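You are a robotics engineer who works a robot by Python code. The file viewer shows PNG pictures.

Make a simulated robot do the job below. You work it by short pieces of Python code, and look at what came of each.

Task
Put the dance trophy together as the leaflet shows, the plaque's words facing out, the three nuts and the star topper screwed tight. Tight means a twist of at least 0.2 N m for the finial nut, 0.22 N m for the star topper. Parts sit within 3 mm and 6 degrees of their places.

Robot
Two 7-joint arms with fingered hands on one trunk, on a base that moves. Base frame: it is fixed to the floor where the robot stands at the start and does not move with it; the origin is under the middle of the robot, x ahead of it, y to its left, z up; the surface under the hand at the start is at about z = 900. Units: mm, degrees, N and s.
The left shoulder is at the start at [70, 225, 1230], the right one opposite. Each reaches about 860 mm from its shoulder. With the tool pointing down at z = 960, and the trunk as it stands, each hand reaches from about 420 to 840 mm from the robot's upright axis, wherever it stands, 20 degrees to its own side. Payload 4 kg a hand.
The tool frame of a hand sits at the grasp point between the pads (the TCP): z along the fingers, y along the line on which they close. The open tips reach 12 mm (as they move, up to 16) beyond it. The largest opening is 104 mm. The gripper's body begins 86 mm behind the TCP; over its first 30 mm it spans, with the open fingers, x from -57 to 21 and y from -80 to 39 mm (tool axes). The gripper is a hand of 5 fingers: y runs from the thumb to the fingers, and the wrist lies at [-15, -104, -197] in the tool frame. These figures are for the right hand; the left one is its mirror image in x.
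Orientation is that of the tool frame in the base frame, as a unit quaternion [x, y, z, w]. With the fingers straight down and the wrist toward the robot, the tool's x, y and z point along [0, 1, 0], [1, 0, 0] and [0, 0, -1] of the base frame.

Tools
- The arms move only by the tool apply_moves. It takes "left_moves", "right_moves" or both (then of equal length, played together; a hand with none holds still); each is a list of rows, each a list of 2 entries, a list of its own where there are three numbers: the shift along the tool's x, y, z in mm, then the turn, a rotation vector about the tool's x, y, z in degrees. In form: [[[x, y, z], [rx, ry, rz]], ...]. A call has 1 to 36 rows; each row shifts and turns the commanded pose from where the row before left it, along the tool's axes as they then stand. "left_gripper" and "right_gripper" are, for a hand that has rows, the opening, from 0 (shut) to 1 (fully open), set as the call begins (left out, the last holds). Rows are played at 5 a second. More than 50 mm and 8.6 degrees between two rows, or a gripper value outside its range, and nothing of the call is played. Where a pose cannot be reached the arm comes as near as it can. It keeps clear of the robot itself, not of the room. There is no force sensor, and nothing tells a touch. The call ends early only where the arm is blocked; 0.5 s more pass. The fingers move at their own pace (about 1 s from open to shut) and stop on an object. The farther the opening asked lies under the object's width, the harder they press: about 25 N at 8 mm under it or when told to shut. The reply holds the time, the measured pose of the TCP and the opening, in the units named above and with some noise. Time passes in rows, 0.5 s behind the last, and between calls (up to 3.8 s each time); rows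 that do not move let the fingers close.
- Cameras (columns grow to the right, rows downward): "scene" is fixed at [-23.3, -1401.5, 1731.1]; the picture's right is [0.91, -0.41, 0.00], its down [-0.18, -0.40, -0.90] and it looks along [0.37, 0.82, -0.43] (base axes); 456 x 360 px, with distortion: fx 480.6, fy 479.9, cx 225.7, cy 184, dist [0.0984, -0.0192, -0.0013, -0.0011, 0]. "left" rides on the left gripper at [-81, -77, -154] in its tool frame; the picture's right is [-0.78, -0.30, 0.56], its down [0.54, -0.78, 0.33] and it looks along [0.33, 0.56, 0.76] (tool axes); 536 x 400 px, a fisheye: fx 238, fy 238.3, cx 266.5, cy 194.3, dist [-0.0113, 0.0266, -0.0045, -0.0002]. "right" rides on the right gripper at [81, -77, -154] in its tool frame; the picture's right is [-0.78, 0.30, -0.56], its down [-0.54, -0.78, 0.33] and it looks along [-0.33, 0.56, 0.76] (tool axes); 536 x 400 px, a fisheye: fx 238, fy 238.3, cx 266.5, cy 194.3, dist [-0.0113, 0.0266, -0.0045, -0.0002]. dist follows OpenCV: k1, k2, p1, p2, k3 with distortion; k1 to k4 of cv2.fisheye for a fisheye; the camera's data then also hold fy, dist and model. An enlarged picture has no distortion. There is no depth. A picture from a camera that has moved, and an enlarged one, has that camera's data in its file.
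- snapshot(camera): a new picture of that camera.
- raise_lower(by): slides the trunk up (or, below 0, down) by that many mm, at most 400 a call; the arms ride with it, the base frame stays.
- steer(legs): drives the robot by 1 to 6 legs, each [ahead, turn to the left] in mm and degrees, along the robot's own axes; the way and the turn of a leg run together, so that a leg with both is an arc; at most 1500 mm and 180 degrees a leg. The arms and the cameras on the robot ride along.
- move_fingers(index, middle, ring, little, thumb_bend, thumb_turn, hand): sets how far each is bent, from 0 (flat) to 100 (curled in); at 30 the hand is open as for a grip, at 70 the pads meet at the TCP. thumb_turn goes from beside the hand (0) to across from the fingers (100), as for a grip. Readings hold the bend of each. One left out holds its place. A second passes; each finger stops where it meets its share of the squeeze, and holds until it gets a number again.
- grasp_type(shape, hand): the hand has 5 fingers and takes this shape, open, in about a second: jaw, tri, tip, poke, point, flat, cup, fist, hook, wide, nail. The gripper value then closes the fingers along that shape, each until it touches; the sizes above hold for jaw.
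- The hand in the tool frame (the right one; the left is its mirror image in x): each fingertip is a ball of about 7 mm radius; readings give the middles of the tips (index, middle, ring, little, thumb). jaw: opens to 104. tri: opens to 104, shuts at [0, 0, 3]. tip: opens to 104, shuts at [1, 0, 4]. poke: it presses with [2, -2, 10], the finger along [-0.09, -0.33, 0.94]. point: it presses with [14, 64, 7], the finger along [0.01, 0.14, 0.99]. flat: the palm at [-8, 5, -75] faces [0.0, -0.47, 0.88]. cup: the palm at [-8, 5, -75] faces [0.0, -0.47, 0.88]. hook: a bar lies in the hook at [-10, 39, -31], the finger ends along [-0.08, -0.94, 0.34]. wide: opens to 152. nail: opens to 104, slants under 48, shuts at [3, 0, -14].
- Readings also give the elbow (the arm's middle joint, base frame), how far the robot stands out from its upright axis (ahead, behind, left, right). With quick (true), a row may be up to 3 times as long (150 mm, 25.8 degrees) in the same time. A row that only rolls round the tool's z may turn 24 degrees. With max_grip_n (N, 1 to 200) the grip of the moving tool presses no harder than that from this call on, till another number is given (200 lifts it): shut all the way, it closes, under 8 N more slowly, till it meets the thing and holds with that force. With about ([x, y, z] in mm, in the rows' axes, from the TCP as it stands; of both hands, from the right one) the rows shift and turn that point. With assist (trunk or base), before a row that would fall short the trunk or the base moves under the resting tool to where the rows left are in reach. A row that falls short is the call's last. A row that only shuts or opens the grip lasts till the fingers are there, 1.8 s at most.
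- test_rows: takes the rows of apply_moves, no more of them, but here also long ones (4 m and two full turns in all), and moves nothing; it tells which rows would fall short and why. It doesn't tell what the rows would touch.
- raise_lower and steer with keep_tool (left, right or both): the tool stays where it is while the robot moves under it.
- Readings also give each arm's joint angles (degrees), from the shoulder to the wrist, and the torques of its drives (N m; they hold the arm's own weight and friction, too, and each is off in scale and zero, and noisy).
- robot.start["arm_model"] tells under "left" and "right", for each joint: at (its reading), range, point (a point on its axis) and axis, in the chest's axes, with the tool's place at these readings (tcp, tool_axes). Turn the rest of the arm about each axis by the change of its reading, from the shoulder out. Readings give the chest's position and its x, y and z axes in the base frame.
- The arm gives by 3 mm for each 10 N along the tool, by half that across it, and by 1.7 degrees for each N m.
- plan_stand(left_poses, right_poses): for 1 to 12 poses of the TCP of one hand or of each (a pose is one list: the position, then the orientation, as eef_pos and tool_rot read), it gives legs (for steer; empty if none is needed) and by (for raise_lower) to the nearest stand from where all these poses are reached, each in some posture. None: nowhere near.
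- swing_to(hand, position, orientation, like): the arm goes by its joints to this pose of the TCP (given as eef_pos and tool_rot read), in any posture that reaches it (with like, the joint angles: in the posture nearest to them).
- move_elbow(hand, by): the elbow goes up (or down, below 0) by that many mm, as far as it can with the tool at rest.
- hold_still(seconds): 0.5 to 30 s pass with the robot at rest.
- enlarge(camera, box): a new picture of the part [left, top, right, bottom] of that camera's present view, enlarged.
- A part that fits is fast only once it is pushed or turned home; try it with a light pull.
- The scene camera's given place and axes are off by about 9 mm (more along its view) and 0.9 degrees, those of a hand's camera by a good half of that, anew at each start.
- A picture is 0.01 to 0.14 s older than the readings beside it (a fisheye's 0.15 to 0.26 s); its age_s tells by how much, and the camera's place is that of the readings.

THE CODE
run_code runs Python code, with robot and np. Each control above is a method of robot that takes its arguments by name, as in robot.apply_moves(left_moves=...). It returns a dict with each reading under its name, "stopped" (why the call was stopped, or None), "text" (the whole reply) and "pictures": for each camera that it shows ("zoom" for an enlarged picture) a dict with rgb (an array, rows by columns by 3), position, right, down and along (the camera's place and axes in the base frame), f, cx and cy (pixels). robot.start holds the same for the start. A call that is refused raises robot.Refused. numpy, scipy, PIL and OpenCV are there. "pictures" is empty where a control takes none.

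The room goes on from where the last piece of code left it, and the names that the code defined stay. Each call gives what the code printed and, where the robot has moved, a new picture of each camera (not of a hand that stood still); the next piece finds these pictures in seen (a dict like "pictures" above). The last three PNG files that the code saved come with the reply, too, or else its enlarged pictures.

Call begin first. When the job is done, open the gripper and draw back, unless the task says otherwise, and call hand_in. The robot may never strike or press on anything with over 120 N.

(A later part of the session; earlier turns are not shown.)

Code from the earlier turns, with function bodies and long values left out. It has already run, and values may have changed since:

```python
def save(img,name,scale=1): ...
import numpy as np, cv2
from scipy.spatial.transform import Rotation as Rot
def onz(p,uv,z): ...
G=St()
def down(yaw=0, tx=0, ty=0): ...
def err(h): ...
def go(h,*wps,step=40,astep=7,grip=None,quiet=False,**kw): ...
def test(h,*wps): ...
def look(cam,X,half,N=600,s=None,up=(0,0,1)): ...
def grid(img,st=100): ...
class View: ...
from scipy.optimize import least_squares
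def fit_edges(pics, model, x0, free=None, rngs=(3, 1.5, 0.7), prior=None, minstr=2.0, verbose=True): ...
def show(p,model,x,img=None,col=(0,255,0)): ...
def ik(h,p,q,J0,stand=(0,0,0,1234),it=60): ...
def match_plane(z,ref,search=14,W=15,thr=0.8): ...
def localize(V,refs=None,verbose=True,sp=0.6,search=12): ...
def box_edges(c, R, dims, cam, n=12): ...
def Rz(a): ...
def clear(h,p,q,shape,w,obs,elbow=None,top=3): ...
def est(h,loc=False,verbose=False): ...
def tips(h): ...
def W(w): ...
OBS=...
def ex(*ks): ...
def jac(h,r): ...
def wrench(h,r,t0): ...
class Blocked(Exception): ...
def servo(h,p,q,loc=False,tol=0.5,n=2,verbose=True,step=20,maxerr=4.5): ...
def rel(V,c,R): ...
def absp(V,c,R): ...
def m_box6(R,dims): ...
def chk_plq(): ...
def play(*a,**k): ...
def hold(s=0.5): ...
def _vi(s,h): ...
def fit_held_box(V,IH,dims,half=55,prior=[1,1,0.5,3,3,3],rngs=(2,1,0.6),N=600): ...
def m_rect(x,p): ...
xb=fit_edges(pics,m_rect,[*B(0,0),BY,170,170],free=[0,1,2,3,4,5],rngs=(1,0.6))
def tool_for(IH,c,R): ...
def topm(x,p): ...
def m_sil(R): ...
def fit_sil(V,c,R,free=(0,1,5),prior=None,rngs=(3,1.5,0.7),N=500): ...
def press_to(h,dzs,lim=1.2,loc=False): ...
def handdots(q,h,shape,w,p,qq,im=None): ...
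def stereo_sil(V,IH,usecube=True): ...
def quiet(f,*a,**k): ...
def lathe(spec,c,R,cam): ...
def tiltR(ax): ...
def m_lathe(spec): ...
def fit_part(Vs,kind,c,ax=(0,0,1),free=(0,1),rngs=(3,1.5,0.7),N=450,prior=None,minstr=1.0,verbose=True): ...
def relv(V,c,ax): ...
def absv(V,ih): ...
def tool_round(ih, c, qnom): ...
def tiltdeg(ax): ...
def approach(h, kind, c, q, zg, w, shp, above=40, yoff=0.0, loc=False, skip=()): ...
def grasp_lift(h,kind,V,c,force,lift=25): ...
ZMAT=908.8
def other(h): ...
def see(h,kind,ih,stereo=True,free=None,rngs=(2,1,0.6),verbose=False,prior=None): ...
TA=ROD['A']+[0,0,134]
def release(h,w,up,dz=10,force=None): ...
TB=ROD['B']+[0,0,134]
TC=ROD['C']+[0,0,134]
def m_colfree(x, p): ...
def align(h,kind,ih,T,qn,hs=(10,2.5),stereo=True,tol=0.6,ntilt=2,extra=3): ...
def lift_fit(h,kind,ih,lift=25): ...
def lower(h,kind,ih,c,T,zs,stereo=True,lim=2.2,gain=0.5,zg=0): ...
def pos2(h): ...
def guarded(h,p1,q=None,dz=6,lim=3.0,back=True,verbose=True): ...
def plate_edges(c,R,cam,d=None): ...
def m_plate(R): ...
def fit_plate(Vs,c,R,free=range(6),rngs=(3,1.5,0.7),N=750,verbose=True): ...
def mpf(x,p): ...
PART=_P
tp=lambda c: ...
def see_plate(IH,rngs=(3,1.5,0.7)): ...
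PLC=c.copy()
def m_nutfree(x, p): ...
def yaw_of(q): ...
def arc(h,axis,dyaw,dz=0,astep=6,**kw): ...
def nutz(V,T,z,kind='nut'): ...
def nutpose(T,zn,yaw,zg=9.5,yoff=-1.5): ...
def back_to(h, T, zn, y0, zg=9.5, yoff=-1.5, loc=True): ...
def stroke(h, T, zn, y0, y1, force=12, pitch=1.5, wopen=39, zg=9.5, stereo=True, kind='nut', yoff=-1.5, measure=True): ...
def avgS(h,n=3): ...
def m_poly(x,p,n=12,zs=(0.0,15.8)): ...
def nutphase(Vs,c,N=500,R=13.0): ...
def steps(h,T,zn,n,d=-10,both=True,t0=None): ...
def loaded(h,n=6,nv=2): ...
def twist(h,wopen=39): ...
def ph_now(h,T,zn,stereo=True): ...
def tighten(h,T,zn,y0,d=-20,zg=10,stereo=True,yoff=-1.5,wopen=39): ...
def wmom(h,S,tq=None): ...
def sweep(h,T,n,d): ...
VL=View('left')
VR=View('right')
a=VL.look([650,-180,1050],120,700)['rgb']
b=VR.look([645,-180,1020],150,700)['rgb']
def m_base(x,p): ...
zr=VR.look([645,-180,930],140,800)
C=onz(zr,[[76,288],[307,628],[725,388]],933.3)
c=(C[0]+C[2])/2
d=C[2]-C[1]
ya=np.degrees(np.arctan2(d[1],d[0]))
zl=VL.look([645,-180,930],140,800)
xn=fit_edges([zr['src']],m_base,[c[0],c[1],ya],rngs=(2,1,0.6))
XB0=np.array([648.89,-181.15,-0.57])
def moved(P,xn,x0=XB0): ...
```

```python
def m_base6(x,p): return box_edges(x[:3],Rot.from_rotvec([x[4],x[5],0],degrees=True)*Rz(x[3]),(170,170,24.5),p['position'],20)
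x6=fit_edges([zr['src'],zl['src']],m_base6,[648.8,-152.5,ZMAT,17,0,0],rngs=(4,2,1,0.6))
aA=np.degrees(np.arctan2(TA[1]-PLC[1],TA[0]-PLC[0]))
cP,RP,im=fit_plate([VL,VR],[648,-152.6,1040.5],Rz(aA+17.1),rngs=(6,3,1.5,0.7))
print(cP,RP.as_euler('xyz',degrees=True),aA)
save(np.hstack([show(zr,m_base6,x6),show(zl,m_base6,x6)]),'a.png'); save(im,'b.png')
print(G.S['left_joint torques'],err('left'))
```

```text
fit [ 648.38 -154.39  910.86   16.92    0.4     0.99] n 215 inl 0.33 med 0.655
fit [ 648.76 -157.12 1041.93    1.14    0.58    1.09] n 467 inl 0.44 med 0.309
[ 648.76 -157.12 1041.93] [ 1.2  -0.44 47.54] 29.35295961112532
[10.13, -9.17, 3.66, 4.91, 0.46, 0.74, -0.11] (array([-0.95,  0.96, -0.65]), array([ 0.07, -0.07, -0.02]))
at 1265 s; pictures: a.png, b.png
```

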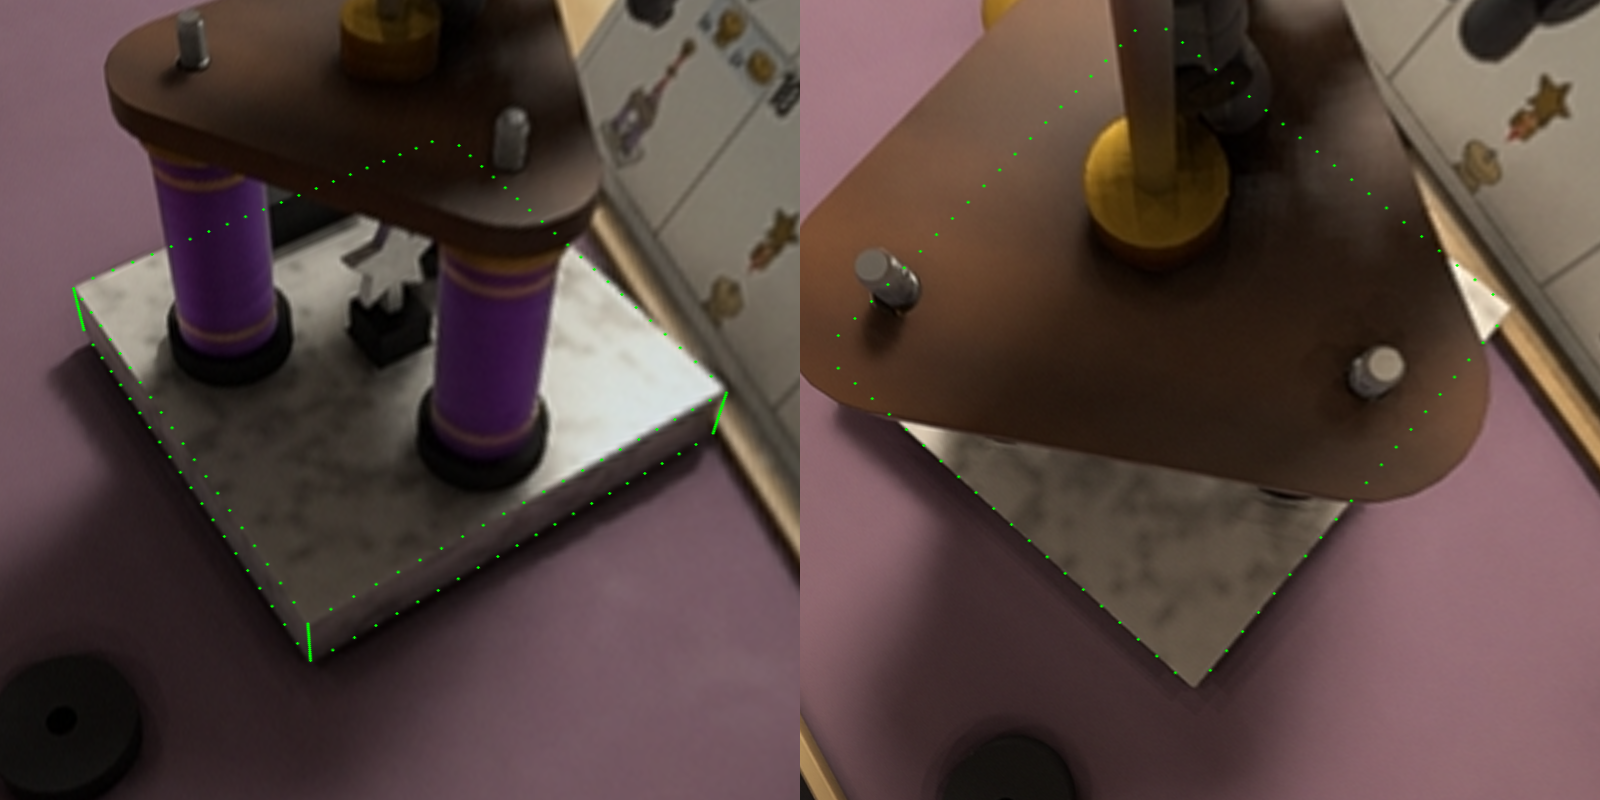

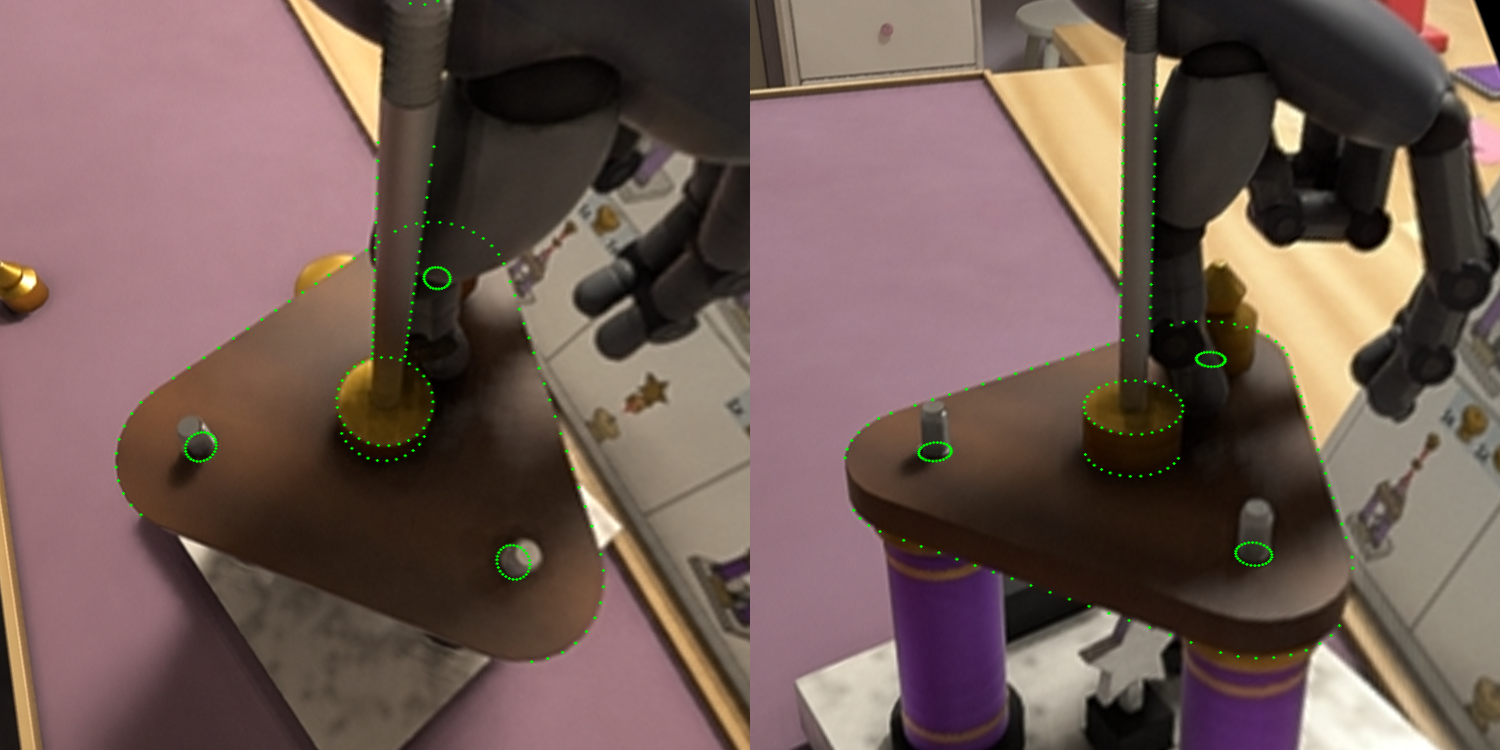

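```python
t0=np.array([13.2,0.5,4.7,-0.3,-0.87,0.04,0.08])
print(wrench('left',G.S,t0))
p,q=G.cmd['left']
for i in range(1,7):
    go('left',(p+np.array([1.5,0.8,0])*i,q),quiet=True); w=wrench('left',G.S,t0); print(i,w,err('left')[0])
    if np.linalg.norm(w[:3])>30: break
VL=View('left'); localize(VL,G.refs[1:]); VR=View('right'); localize(VR,G.refs[1:])
cP,RP,im=fit_plate([VL,VR],cP,RP,rngs=(6,3,1.5,0.7)); print(cP,RP.as_euler('xyz',degrees=True)); save(im,'b.png')
```

```text
[10.74 12.84  3.99 -1.94  1.18 -0.84]
1 [ 8.68  8.5   4.51 -1.1   1.09 -0.51] [-1.95  0.16 -0.45]
2 [ 7.24  7.1   5.65 -0.78  1.28 -0.36] [-1.05 -0.04  0.35]
3 [ 4.63  8.34  5.97 -1.01  1.   -0.38] [-2.25 -0.64  0.45]
4 [ 1.66  6.87  6.4  -0.81  0.75 -0.47] [-4.05 -1.44 -0.15]
5 [ 1.95  6.61  6.9  -0.77  0.91 -0.42] [-5.35 -1.74 -0.15]
6 [-3.63 12.02  6.87 -1.81 -0.03 -0.92] [-5.55 -1.84  1.35]
loc left [66, 124] corr [-0.02 -0.2   0.29 -0.07 -0.04 -0.  ] res 0.034
loc right [118, 108] corr [-0.3  -0.53 -0.48  0.05 -0.04  0.02] res 0.02
fit [ 648.64 -156.58 1041.67   -0.09   -0.07   -0.01] n 469 inl 0.43 med 0.337
[ 648.64 -156.58 1041.67] [ 1.09 -0.42 47.52]
at 1269 s; pictures: scene, left, b.png
```

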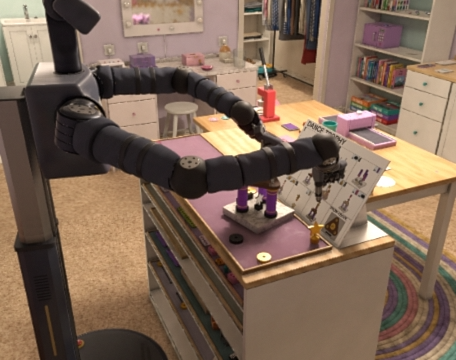

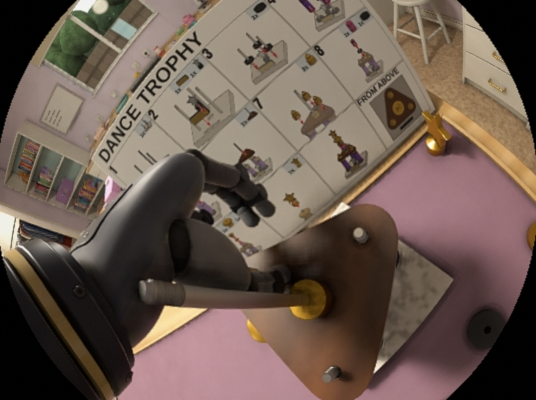

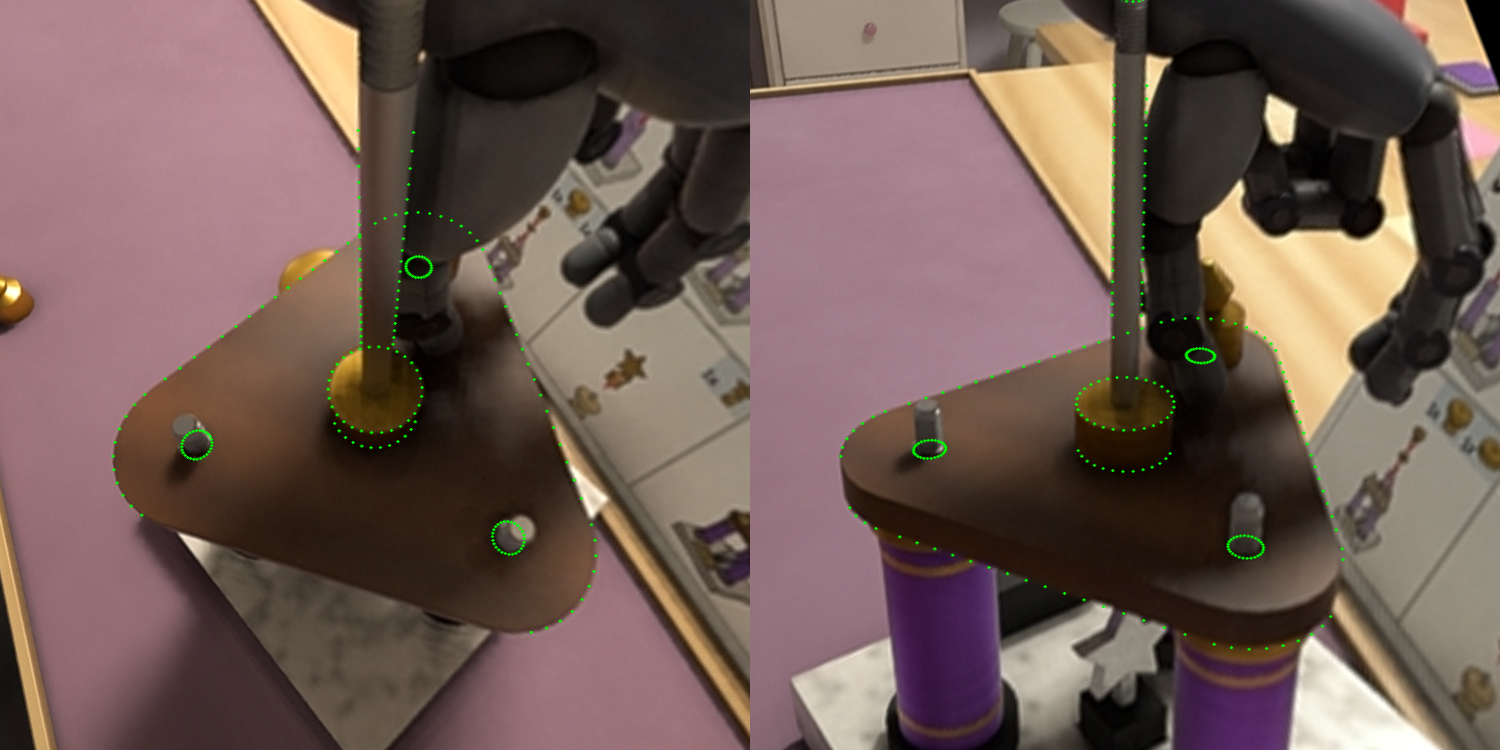

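```python
p,q=G.cmd['left']; p=p+[-3.5,0,0]
for i in range(1,9):
    go('left',(p+np.array([0,0.6,2.0])*i,q),quiet=True); w=wrench('left',G.S,t0); print(i,w,err('left')[0])
    if np.linalg.norm(w[:3])>25: break
VL=View('left'); localize(VL,G.refs[1:]); VR=View('right'); localize(VR,G.refs[1:])
cP,RP,im=fit_plate([VL,VR],cP,RP,rngs=(6,3,1.5,0.7)); print(cP,RP.as_euler('xyz',degrees=True)); save(im,'b.png')
save(np.hstack([VL.look([648,-155,1170],50)['rgb'],VR.look([648,-155,1170],70)['rgb']]),'a.png')
```

```text
1 [-1.17 12.86  4.21 -2.02 -0.18 -0.93] [-2.25 -2.34 -1.95]
2 [ 3.49  4.51  1.67 -0.39  1.03 -0.45] [-2.55 -2.94 -4.05]
3 [ 4.59  6.22 -0.8  -0.84  0.96 -0.59] [-2.55 -2.54 -5.25]
4 [ 4.73  4.04 -0.71 -0.3   0.72 -0.23] [-2.25 -2.84 -5.75]
5 [ 0.91  6.44  0.57 -1.09 -0.1  -0.54] [-2.35 -3.34 -3.85]
6 [ 0.31  3.78 -0.64 -0.67 -0.28 -0.29] [-2.05 -5.64 -5.05]
7 [ 4.47 -4.33 -1.28  0.86  0.85  0.25] [-4.15 -5.34 -5.55]
8 [ 1.65 -1.93 -0.6   0.33  0.23  0.14] [-3.85 -4.44 -4.55]
loc left [77, 124] corr [ 0.75 -0.2  -0.55  0.05  0.01  0.03] res 0.031
loc right [119, 111] corr [ 0.41 -0.68  0.04  0.08 -0.04  0.1 ] res 0.02
fit [ 647.83 -154.16 1040.18   -1.46   -0.23    0.06] n 468 inl 0.42 med 0.35
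[ 647.83 -154.16 1040.18] [-0.07  0.5  47.58]
at 1274 s; pictures: scene, left, b.png, a.png
```

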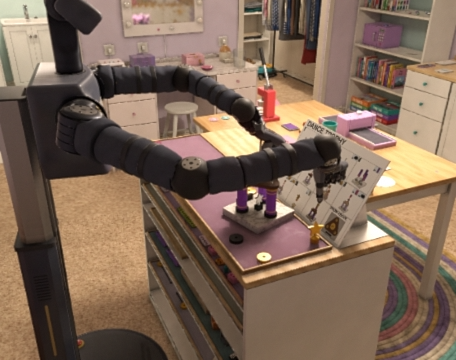

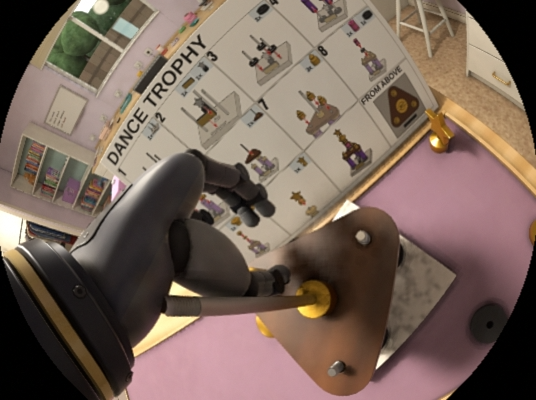

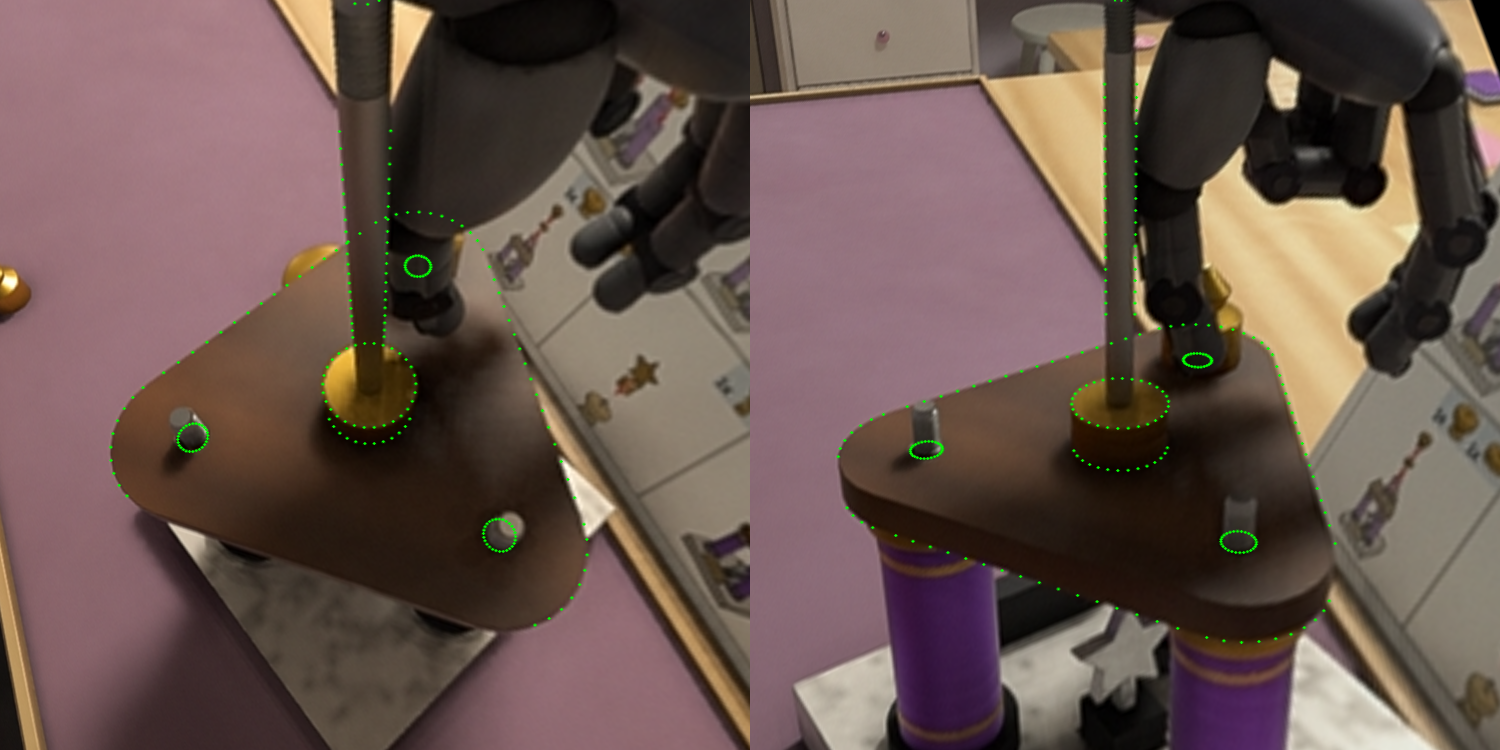

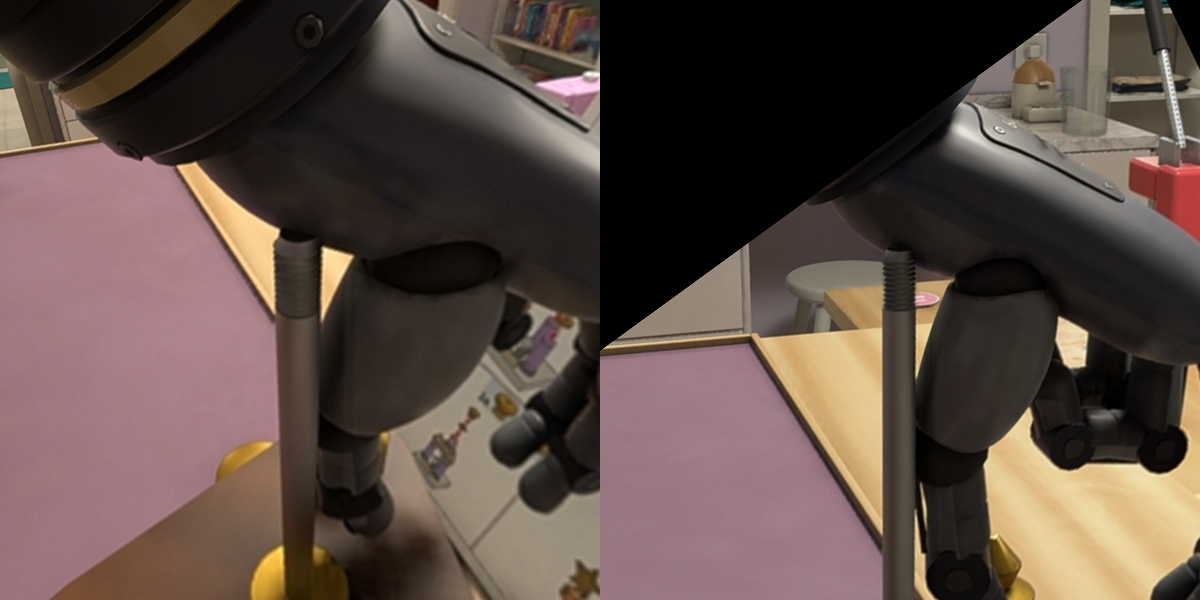

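```python
G.cmd['left']=(VL.p,VL.q); p,q=G.cmd['left']
go('left',(p+[5,0,8],q),step=4); guarded('left',p+[12,0,45],dz=12)
guarded('left',p+[12,10,130],dz=25)
print(test('left',([620,20,1200],down(-15)),([600,20,1130],down(-15))))
go('left',([680,-20,1200],down(-15)),([600,20,1130],down(-15)),step=30)
VL=View('left'); localize(VL,G.refs[1:]); VR=View('right'); localize(VR,G.refs[1:])
cP,RP,im=fit_plate([VL,VR],cP,RP,rngs=(3,1.5,0.7)); print(cP,RP.as_euler('xyz',degrees=True)); 
zl=VL.look([648,-140,990],150,800); zr=VR.look([648,-150,990],150,800)
x6=fit_edges([zr['src'],zl['src']],m_base6,[648,-153,ZMAT,17.5,0,0],rngs=(3,1.5,0.8,0.6))
save(np.hstack([show(zl,m_base6,x6),show(zr,m_base6,x6)]),'a.png')
```

```text
left t 1275.1 p [ 706.7 -148.3 1086.3] err [-0.15  0.35 -0.25] aerr [-0.05 -0.04 -0.07] w 40.0 J [89.8, 6.8, -95.7, 74.3, 54.6, -74.9, 75.9]
  lag,F [(0.3, 1.3), (0.1, 1.1), (0.9, -1.0), (-1.0, 1.0)]
  lag,F [(-0.7, -0.3), (-0.8, 0.7), (0.5, 0.6), (-0.4, -0.3)]
every row is in reach
left fingertips at the last pose, as now bent (base frame): [[623.0, 4.0, 1126.0], [627.0, 20.0, 1126.0], [599.0, 46.0, 1185.0], [601.0, 56.0, 1191.0], [572.0, 27.0, 1127.0]]
left t 1282.2 p [ 596.6   19.8 1130.3] err [-3.4 -0.2  0.3] aerr [-0.04 -0.32  0.21] w 40.0 J [91.9, 42.9, -86.3, 122.1, 57.8, -83.6, 75.6]
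loc left [109, 120] corr [ 0.85 -0.16 -0.06 -0.01 -0.03 -0.01] res 0.021
loc right [121, 111] corr [ 0.68 -1.24 -0.52  0.04 -0.02  0.06] res 0.02
fit [ 647.67 -154.44 1040.28    0.05   -0.08   -0.01] n 501 inl 0.42 med 0.335
[ 647.67 -154.44 1040.28] [-0.09  0.41 47.58]
fit [ 648.32 -153.65  909.68   17.02    0.02   -0.25] n 324 inl 0.35 med 0.609
at 1283 s; pictures: scene, left, a.png
```

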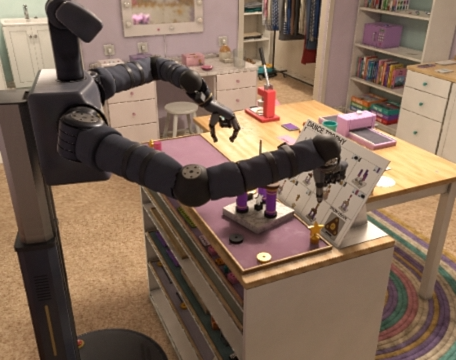

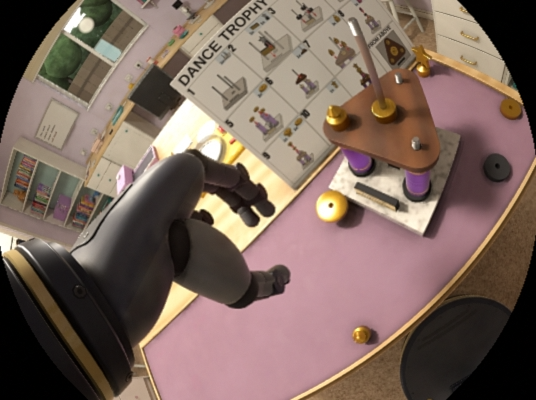

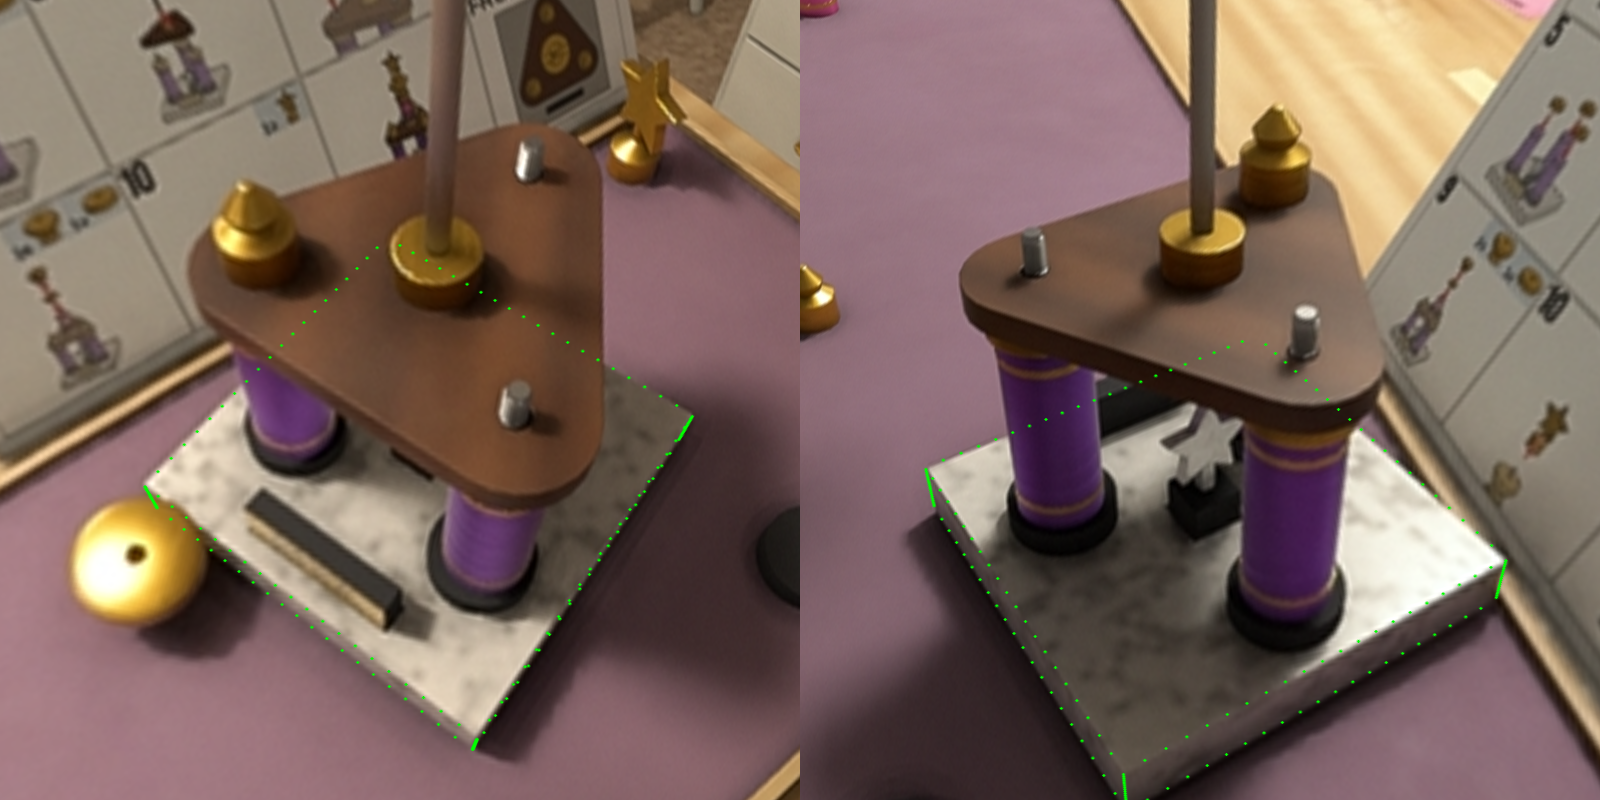

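```python
print(VL.p-G.cmd['left'][0]); G.cmd['left']=(VL.p,VL.q)
src='''
REF0=dict(G.refs[0]); T0=dict(A=TA.copy(),B=TB.copy(),C=TC.copy(),O=np.array([PLC[0],PLC[1],1181.45])); OBS0=dict(OBS)
def setbase(xn):
    global TA,TB,TC,TO
    G.xb=np.array(xn,float); O,U,Vv,nu,nv,res=REF0['pl']; Rr=Rz(xn[2]-XB0[2])
    G.refs[0]=dict(REF0,pl=(moved(O,xn),Rr.apply(U),Rr.apply(Vv),nu,nv,res))
    TA,TB,TC,TO=[moved(T0[k],xn) for k in 'ABCO']
    for k in ['marble','prod','sil','plq','rodA','rodB','rodC','silc','colA','colB','colC','pcol','pl']:
        o=list(OBS0[k]); o[:2]=moved([o[0],o[1],0],xn)[:2]
        if len(o)==6: o[2]+=xn[2]-XB0[2]
        OBS[k]=tuple(o)
def estL(h):
    V=View(h); localize(V,G.refs[1:],verbose=False); return V
def basemove(Vs,search=14):
    A=[];Bq=[]
    for V in Vs:
        ref=G.refs[0]; z=V.zoom(ref['pl'][0],ref['half']); m=match_plane(z,ref,search)
        for P,uv in m: A.append(P); Bq.append(onz(z,uv,P[2]))
    if len(A)<5: return None,len(A),None
    A=np.array(A); Bq=np.array(Bq).reshape(-1,3)
    o=least_squares(lambda x:(moved(A,x,G.xb)-Bq)[:,:2].ravel(),G.xb,loss='cauchy',f_scale=0.2)
    return o.x,len(A),float(np.median(np.abs(o.fun)))
'''
open('/workdir/base.py','w').write(src); exec(src)
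setbase([648.3,-154,17.6])
for i in range(3):
    x,n,r=basemove([VL,VR]); print(x,n,r); setbase(x)
print(basemove([VL]),basemove([VR]))
print(TA,TB,TC,TO)
VL=est('left',True,True); VR=est('right',True,True)
cP,RP,im=fit_plate([VL,VR],cP,RP,rngs=(1.5,0.7)); print(cP,RP.as_euler('xyz',degrees=True))
c,ax,im=fit_part([VL,VR],'nut',TA+[0,0,-15.3],free=range(5)); print(c-TA,tiltdeg(ax))
a=VL.look([660,-60,935],70,700); save(np.hstack([grid(a['rgb'])]),'a.png'); save(im,'b.png')
```

```text
[-1.96 -0.17  0.89]
[ 648.56 -154.38   16.98] 77 0.1499928214320505
[ 648.57 -154.4    16.97] 75 0.16953180969608184
[ 648.56 -154.38   16.99] 79 0.18275603662108608
(array([ 648.46, -153.98,   16.89]), 24, 0.15751647708268024) (array([ 648.54, -154.45,   17.03]), 53, 0.09643168158190463)
[ 686.58 -113.68 1067.8 ] [ 593.77 -141.87 1067.8 ] [ 664.59 -208.15 1067.8 ] [ 648.   -154.91 1181.45]
loc left [24, 109, 120] corr [ 0.84 -0.33  0.12 -0.    0.01  0.01] res 0.03
loc right [54, 121, 111] corr [ 0.68 -1.23 -0.44  0.03  0.    0.06] res 0.025
fit [ 647.63 -154.48 1040.47   -0.02   -0.01    0.05] n 498 inl 0.39 med 0.351
[ 647.63 -154.48 1040.47] [-0.1   0.42 47.62]
fit [ 686.78 -113.03 1052.36    0.54   -0.38] n 192 inl 0.73 med 0.111
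[  0.2    0.64 -15.44] [-0.38 -0.54]
at 1283 s; pictures: a.png, b.png
```

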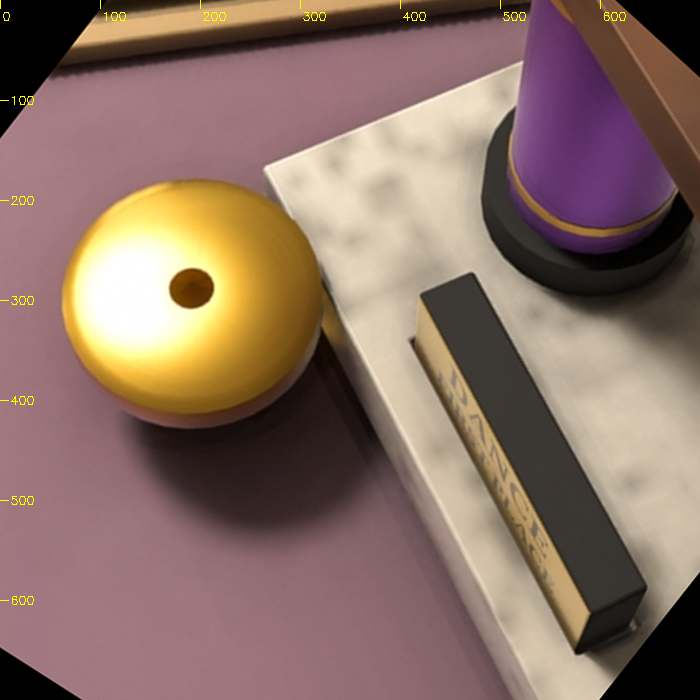

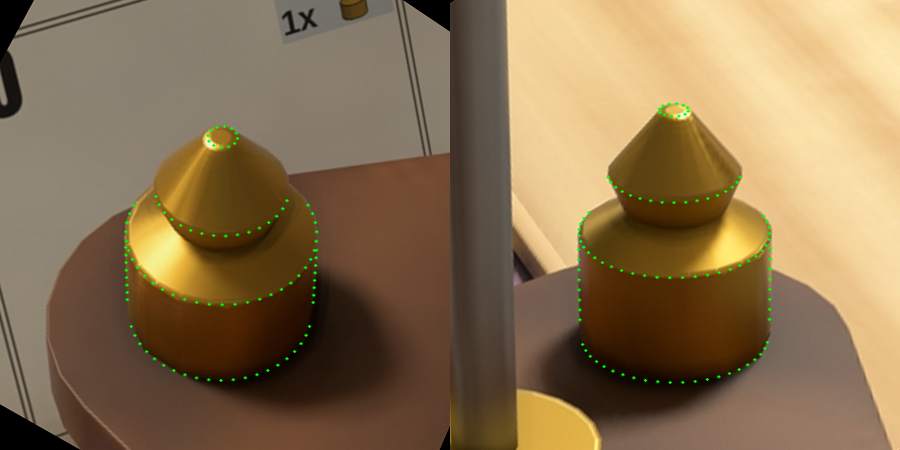

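```python
OBS['cup']=(679,-27,26,941); OBS['nutA']=(TA[0],TA[1],13,1087)
print(G.S['robot x, y, heading'],G.S['chest position'],G.S['trunk travel left (down, up)'])
st=(79.5,-0.4,-10,G.S['chest position'][2])
for nm,T,h in [('A',TA,'left'),('B',TB,'left'),('B',TB,'right'),('C',TC,'right')]:
    out=[]
    for ya in range(-170,141,10):
        p,q=nutpose(T,-15.3,ya,10); cl=clear(h,p,q,'tri',40,{k:OBS[k] for k in ['prod','pcol','leaf','leaf2','leaf3']+(['nutA'] if nm!='A' else [])},top=1)[0]
        if cl[0]>0: out.append((ya,cl[0]))
    print(nm,h,out)
for h,T,y0 in [('left',TB,30),('right',TB,-60),('right',TC,0)]:
    J=np.array(G.S[h+'_joint angles']); ok=[]
    for sg in (-1,1):
        Jk=J
        for ya in range(y0,y0+sg*130,sg*5):
            p,q=nutpose(T,-15.3,ya,10); Jk,e,mg=ik(h,p,q,Jk,st,60)
            if e<1 and mg>3 and Jk[3]>15: ok.append(ya)
            else: break
    print(h,min(ok),max(ok))
```

```text
[80.7, -7.1, -9.8] [79.7, 0.2, 1297.0] [-791.0, 149.0]
A left [(-170, 2.3), (-100, 1.5), (-90, 7.8), (-80, 14.9), (-70, 20.5), (-60, 25.6), (-50, 30.8), (-40, 32.9), (-30, 30.0), (-20, 25.2), (-10, 20.6), (0, 16.1), (10, 10.5), (20, 4.4)]
B left [(-50, 1.8), (20, 1.3), (30, 7.7), (40, 14.7), (50, 20.1), (60, 25.2), (70, 30.4), (80, 32.2), (90, 29.2), (100, 24.4), (110, 19.7), (120, 15.3), (130, 9.7), (140, 3.6)]
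B right [(-170, 1.9), (-160, 7.8), (-150, 13.8), (-140, 18.5), (-130, 23.0), (-120, 27.8), (-110, 32.2), (-100, 31.8), (-90, 26.8), (-80, 21.6), (-70, 16.4), (-60, 9.7), (-50, 3.0), (20, 1.7)]
C right [(-50, 1.1), (-40, 7.3), (-30, 13.3), (-20, 18.1), (-10, 22.6), (0, 27.3), (10, 32.1), (20, 31.9), (30, 27.2), (40, 22.0), (50, 16.9), (60, 10.3), (70, 3.5), (140, 1.2)]
left -95 90
right -120 65
right -125 125
at 1283 s; pictures: none, as the robot has not moved
```

```python
n1=np.array([493.4,589.0,ZMAT])
ob={k:OBS[k] for k in ['rimN','rimL','pink']}
for ya in range(0,121,10):
    q=down(ya); p=n1+[0,0,8.8]-q.apply([0,-1.5,3.5])
    print(ya,clear('left',p,q,'tri',44,ob,top=2))
for ya in (50,60,70,80):
    print(ya,test('left',([560,300,1100],down(20)),(n1+[0,0,100],down(ya)),(n1+[0,0,12],down(ya))).split('\n')[0])
for ya in (60,70,80,90,100):
    print(ya,test('left',([580,20,1130],down(40)),(TB+[0,0,50],down(50)),(TB+[0,0,0],down(ya)),(TB+[0,0,0],down(30))).split('\n')[0])
```

```text
0 [(-8.4, 'rimN', 14), (32.3, 'rimL', 4)]
10 [(-8.4, 'rimN', 14), (25.0, 'rimL', 4)]
20 [(-8.4, 'rimN', 14), (18.3, 'rimL', 4)]
30 [(-6.3, 'rimN', 14), (12.5, 'rimL', 4)]
40 [(-3.5, 'rimN', 14), (7.8, 'rimL', 4)]
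50 [(-0.1, 'rimN', 14), (4.5, 'rimL', 4)]
60 [(2.6, 'rimL', 4), (3.9, 'rimN', 14)]
70 [(1.8, 'rimL', 4), (8.3, 'rimN', 14)]
80 [(1.6, 'rimL', 4), (8.4, 'pink', 13)]
90 [(1.9, 'rimL', 1), (7.5, 'pink', 13)]
100 [(1.6, 'rimL', 1), (4.8, 'rimN', 5)]
110 [(-0.5, 'rimN', 5), (1.7, 'rimL', 1)]
120 [(-4.6, 'rimN', 5), (2.5, 'rimL', 1)]
50 every row is in reach
60 every row is in reach
70 every row is in reach
80 every row is in reach
60 every row is in reach
70 every row is in reach
80 every row is in reach
90 every row is in reach
100 every row is in reach
at 1283 s; pictures: scene
```

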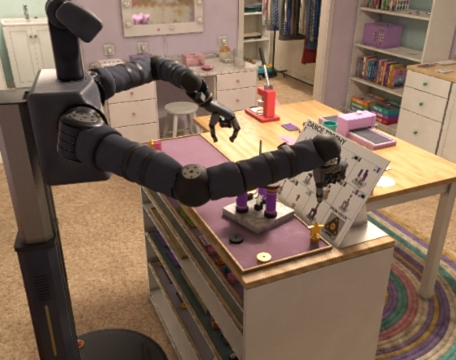

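```python
q=down(68)
go('left',([560,300,1100],down(20)),(n1+[0,0,110],q),grip=W(40))
go('left',(n1+[0,0,60],q))
V,c=approach('left','nut',n1,q,9.3,40,'tri',above=48,yoff=-1.5)
print(c)
```

```text
left t 1286.5 p [ 492.2  590.7 1016.6] err [-1.2  1.7 -2.2] aerr [ 0.02  0.11 -0.15] w 40.0 J [81.1, 111.3, -98.4, 112.0, 47.9, -70.3, 91.5]
left t 1288.0 p [495.4 589.3 968.1] err [ 2.   0.3 -0.7] aerr [-0.07  0.25 -0.15] w 40.0 J [78.3, 107.3, -105.1, 108.7, 43.4, -63.9, 98.8]
fit [493.15 589.45 908.8    0.     0.  ] n 95 inl 0.63 med 0.161
  lag,F [(-0.1, -2.4), (-1.1, 0.3)]
fit [493.15 588.68 908.8    0.     0.  ] n 93 inl 0.68 med 0.162
  lag,F [(-0.6, -0.7), (-0.6, 2.6), (-0.1, -1.2), (-0.6, -1.5), (-0.2, -0.4), (-0.6, 0.6), (-0.1, -0.6), (0.7, -1.0)]
fit [493.56 588.59 908.8    0.     0.  ] n 95 inl 0.64 med 0.18
grasp point in tool [-0.5  -0.79  2.65]
left w 40.0 tips [[-9.4, 26.4, 3.9], [7.3, 26.9, 4.6], [25.3, -7.3, -54.8], [35.9, -8.0, -60.8], [0.2, -27.5, 1.8]] bend [55.0, 55.0, 95.0, 96.0, 54.0, 100.0]
[493.56 588.59 908.8 ]
at 1300 s; pictures: scene, left, a.png
```

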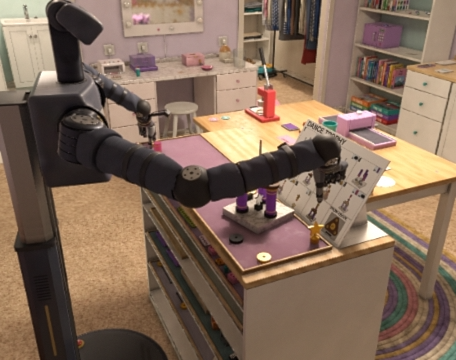

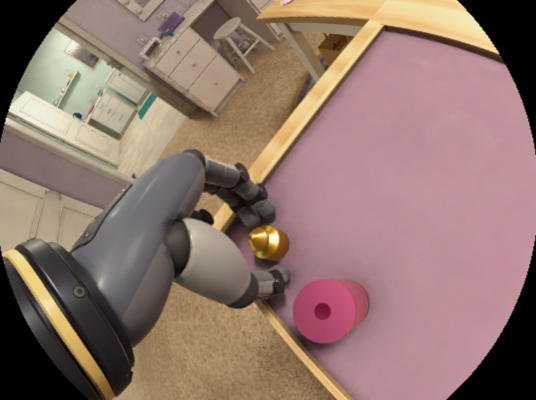

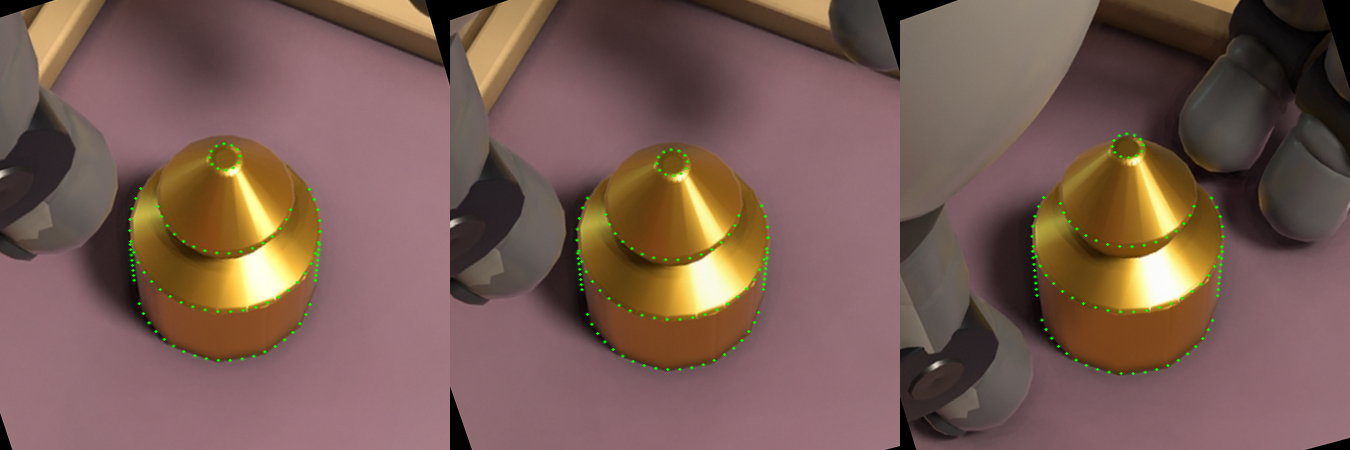

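```python
ih=grasp_lift('left','nut',V,c,12)
p,q=G.cmd['left']
go('left',(p+[0,0,60],q),step=20)
go('left',([540,300,1110],down(62)),([560,0,1125],down(62)),(TB+[0,0,50],down(62)),step=30)
print(G.S['left_elbow'],G.S['right_elbow']); tips('left')
VL=est('left',True,True); VR=est('right',True,True)
save(np.hstack([VL.look(TB+[0,0,25],60)['rgb'],VR.look(TB+[0,0,25],60)['rgb']]),'b.png')
```

```text
left w 17.9 tips [[-9.5, 15.6, 2.7], [7.9, 14.7, 4.1], [24.4, -6.2, -65.1], [35.9, -7.1, -70.5], [-1.1, -17.7, 2.8]] bend [64.0, 64.0, 100.0, 100.0, 63.0, 100.0]
left w 16.3 tips [[-9.3, 16.2, 4.2], [9.1, 13.7, 3.5], [24.6, -4.0, -66.4], [36.3, -5.5, -71.5], [0.3, -16.4, 3.4]] bend [63.0, 65.0, 100.0, 100.0, 63.0, 100.0]
fit [494.82 588.71 935.11  -0.37  -0.75] n 89 inl 0.66 med 0.161
in hand [-1.69  0.5  11.94] tilt [-0.75  0.37]
left t 1305.1 p [ 494.7  588.5 1004.3] err [ 1.29 -1.02 -1.45] aerr [-0.   -0.09  0.09] w 16.0 J [80.0, 109.6, -100.9, 110.8, 46.3, -67.9, 94.4]
left t 1311.1 p [ 595.  -142.4 1114.3] err [ 1.23 -0.53 -3.5 ] aerr [ 0.19 -0.17  0.23] w 15.9 J [100.7, -10.6, -102.1, 66.4, 84.4, -112.8, 144.4]
[486.9, 75.2, 1352.1] [297.4, -503.5, 1251.1]
left w 15.9 tips [[-8.4, 15.0, 4.1], [8.9, 12.9, 3.2], [24.6, -4.0, -66.4], [36.3, -5.5, -71.5], [0.6, -16.7, 3.4]] bend [64.0, 66.0, 100.0, 100.0, 63.0, 100.0]
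loc left [35, 122, 61] corr [ 1.29 -0.79  0.11 -0.04 -0.06  0.05] res 0.072
loc right [53, 121, 111] corr [ 0.44 -1.53 -0.06  0.04  0.05  0.07] res 0.025
at 1312 s; pictures: scene, left, a.png, b.png
```

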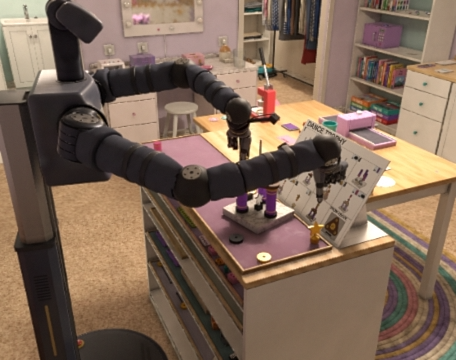

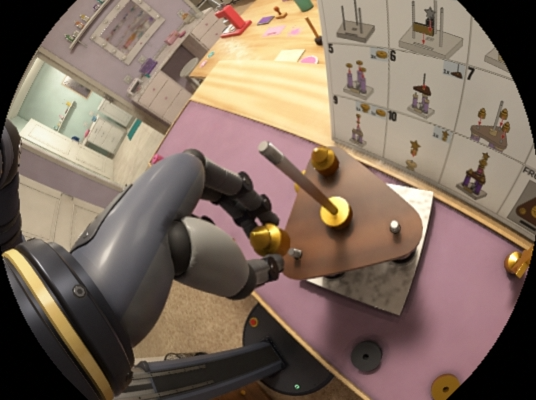

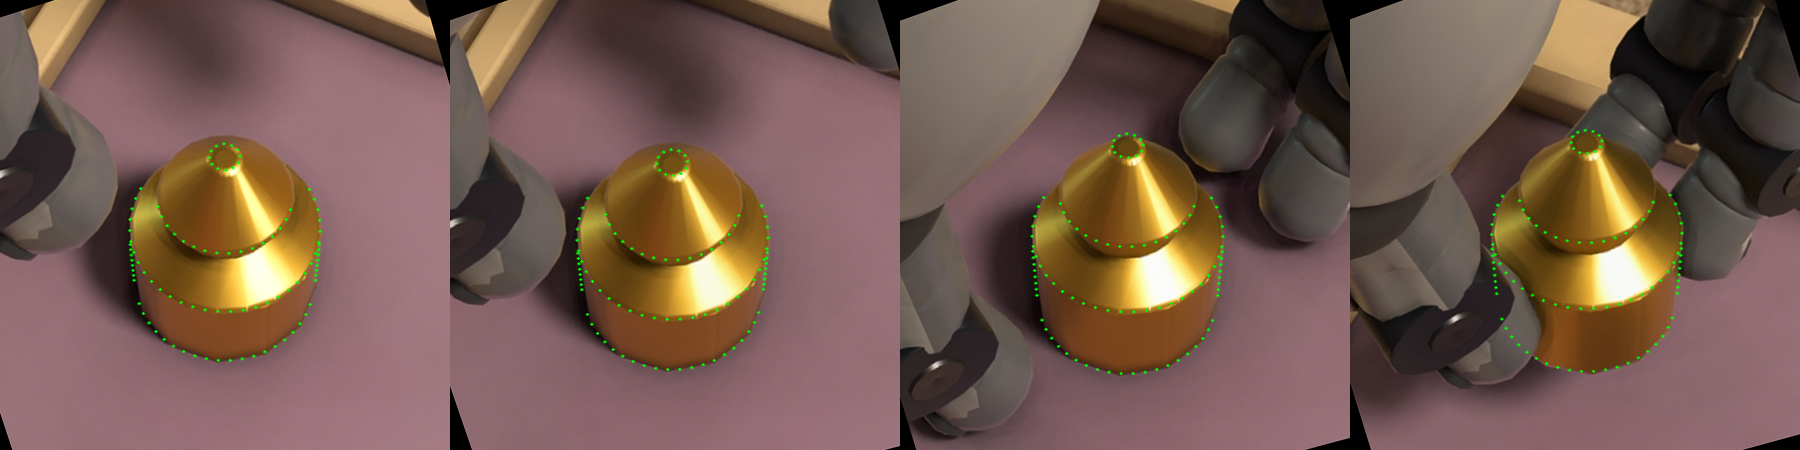

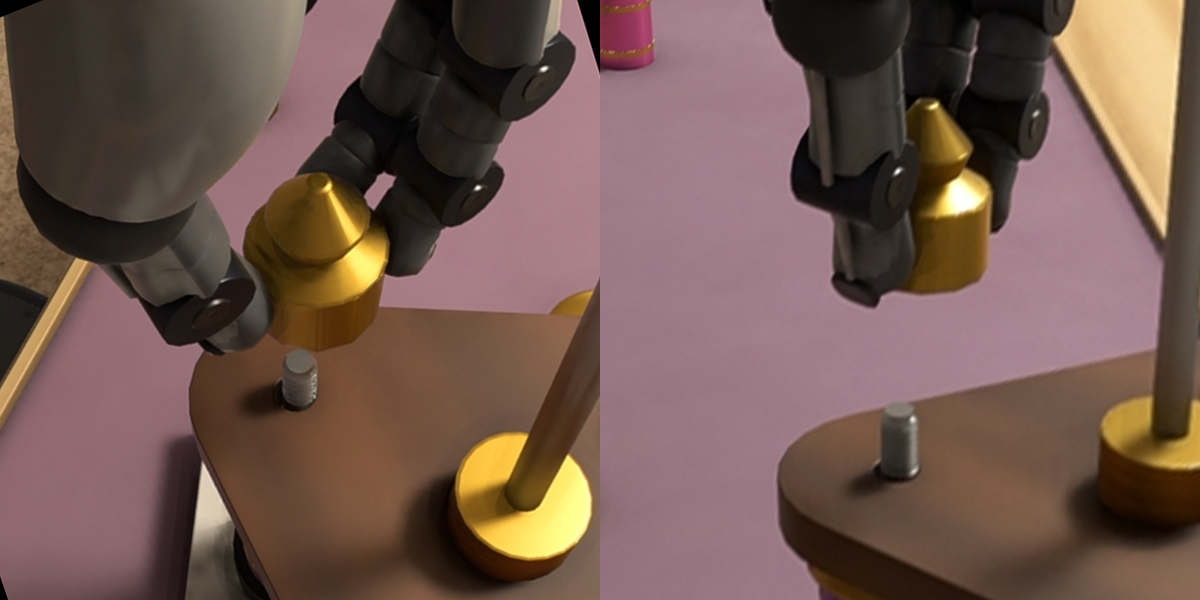

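```python
print(test('right',([520,-375,1110],down(25))).split('\n')[0])
go('right',([520,-375,1110],down(25)),step=30)
PART['rod']=dict(h=8,circ=[(3.1,8,'top',24)],sil=[(3.9,-4,6)],r=6)
def rodtip(Vs,T):
    c,ax,im=fit_part(Vs,'rod',T-[0,0,8],free=[0,1,2],rngs=(1.2,0.7,0.4),N=400); return c+[0,0,8],im
VL=est('left',True,True); VR=est('right',True,True)
t,im=rodtip([VL,VR],TB); print(t-TB); save(im,'b.png')
V,c,ax,im,Vs=see('left','nut',ih); ih=relv(V,c,ax); print(c-TB,tiltdeg(ax),ih); save(im,'a.png',1.3)
```

```text
every row is in reach
right t 1313.6 p [ 520.  -376.8 1109. ] err [ 0.  -1.8 -1. ] aerr [ 0.61 -0.11 -0.41] w 55.0 J [69.1, 75.8, -64.9, 115.0, 85.7, -59.1, 3.7]
loc left [37, 122, 61] corr [ 1.09 -0.83  0.04 -0.05 -0.08 -0.01] res 0.072
loc right [43, 95, 114] corr [ 0.71 -0.92 -0.88  0.08 -0.03  0.07] res 0.022
fit [ 593.7  -141.81 1059.15    0.      0.  ] n 61 inl 0.95 med 0.068
[-0.07  0.06 -0.65]
[ 3.95 -3.16 34.84] [ 0.21 -1.21] (array([-1.95, -0.24, 12.21]), array([-0.02, -0.01, -1.  ]))
at 1314 s; pictures: scene, right, b.png, a.png
```

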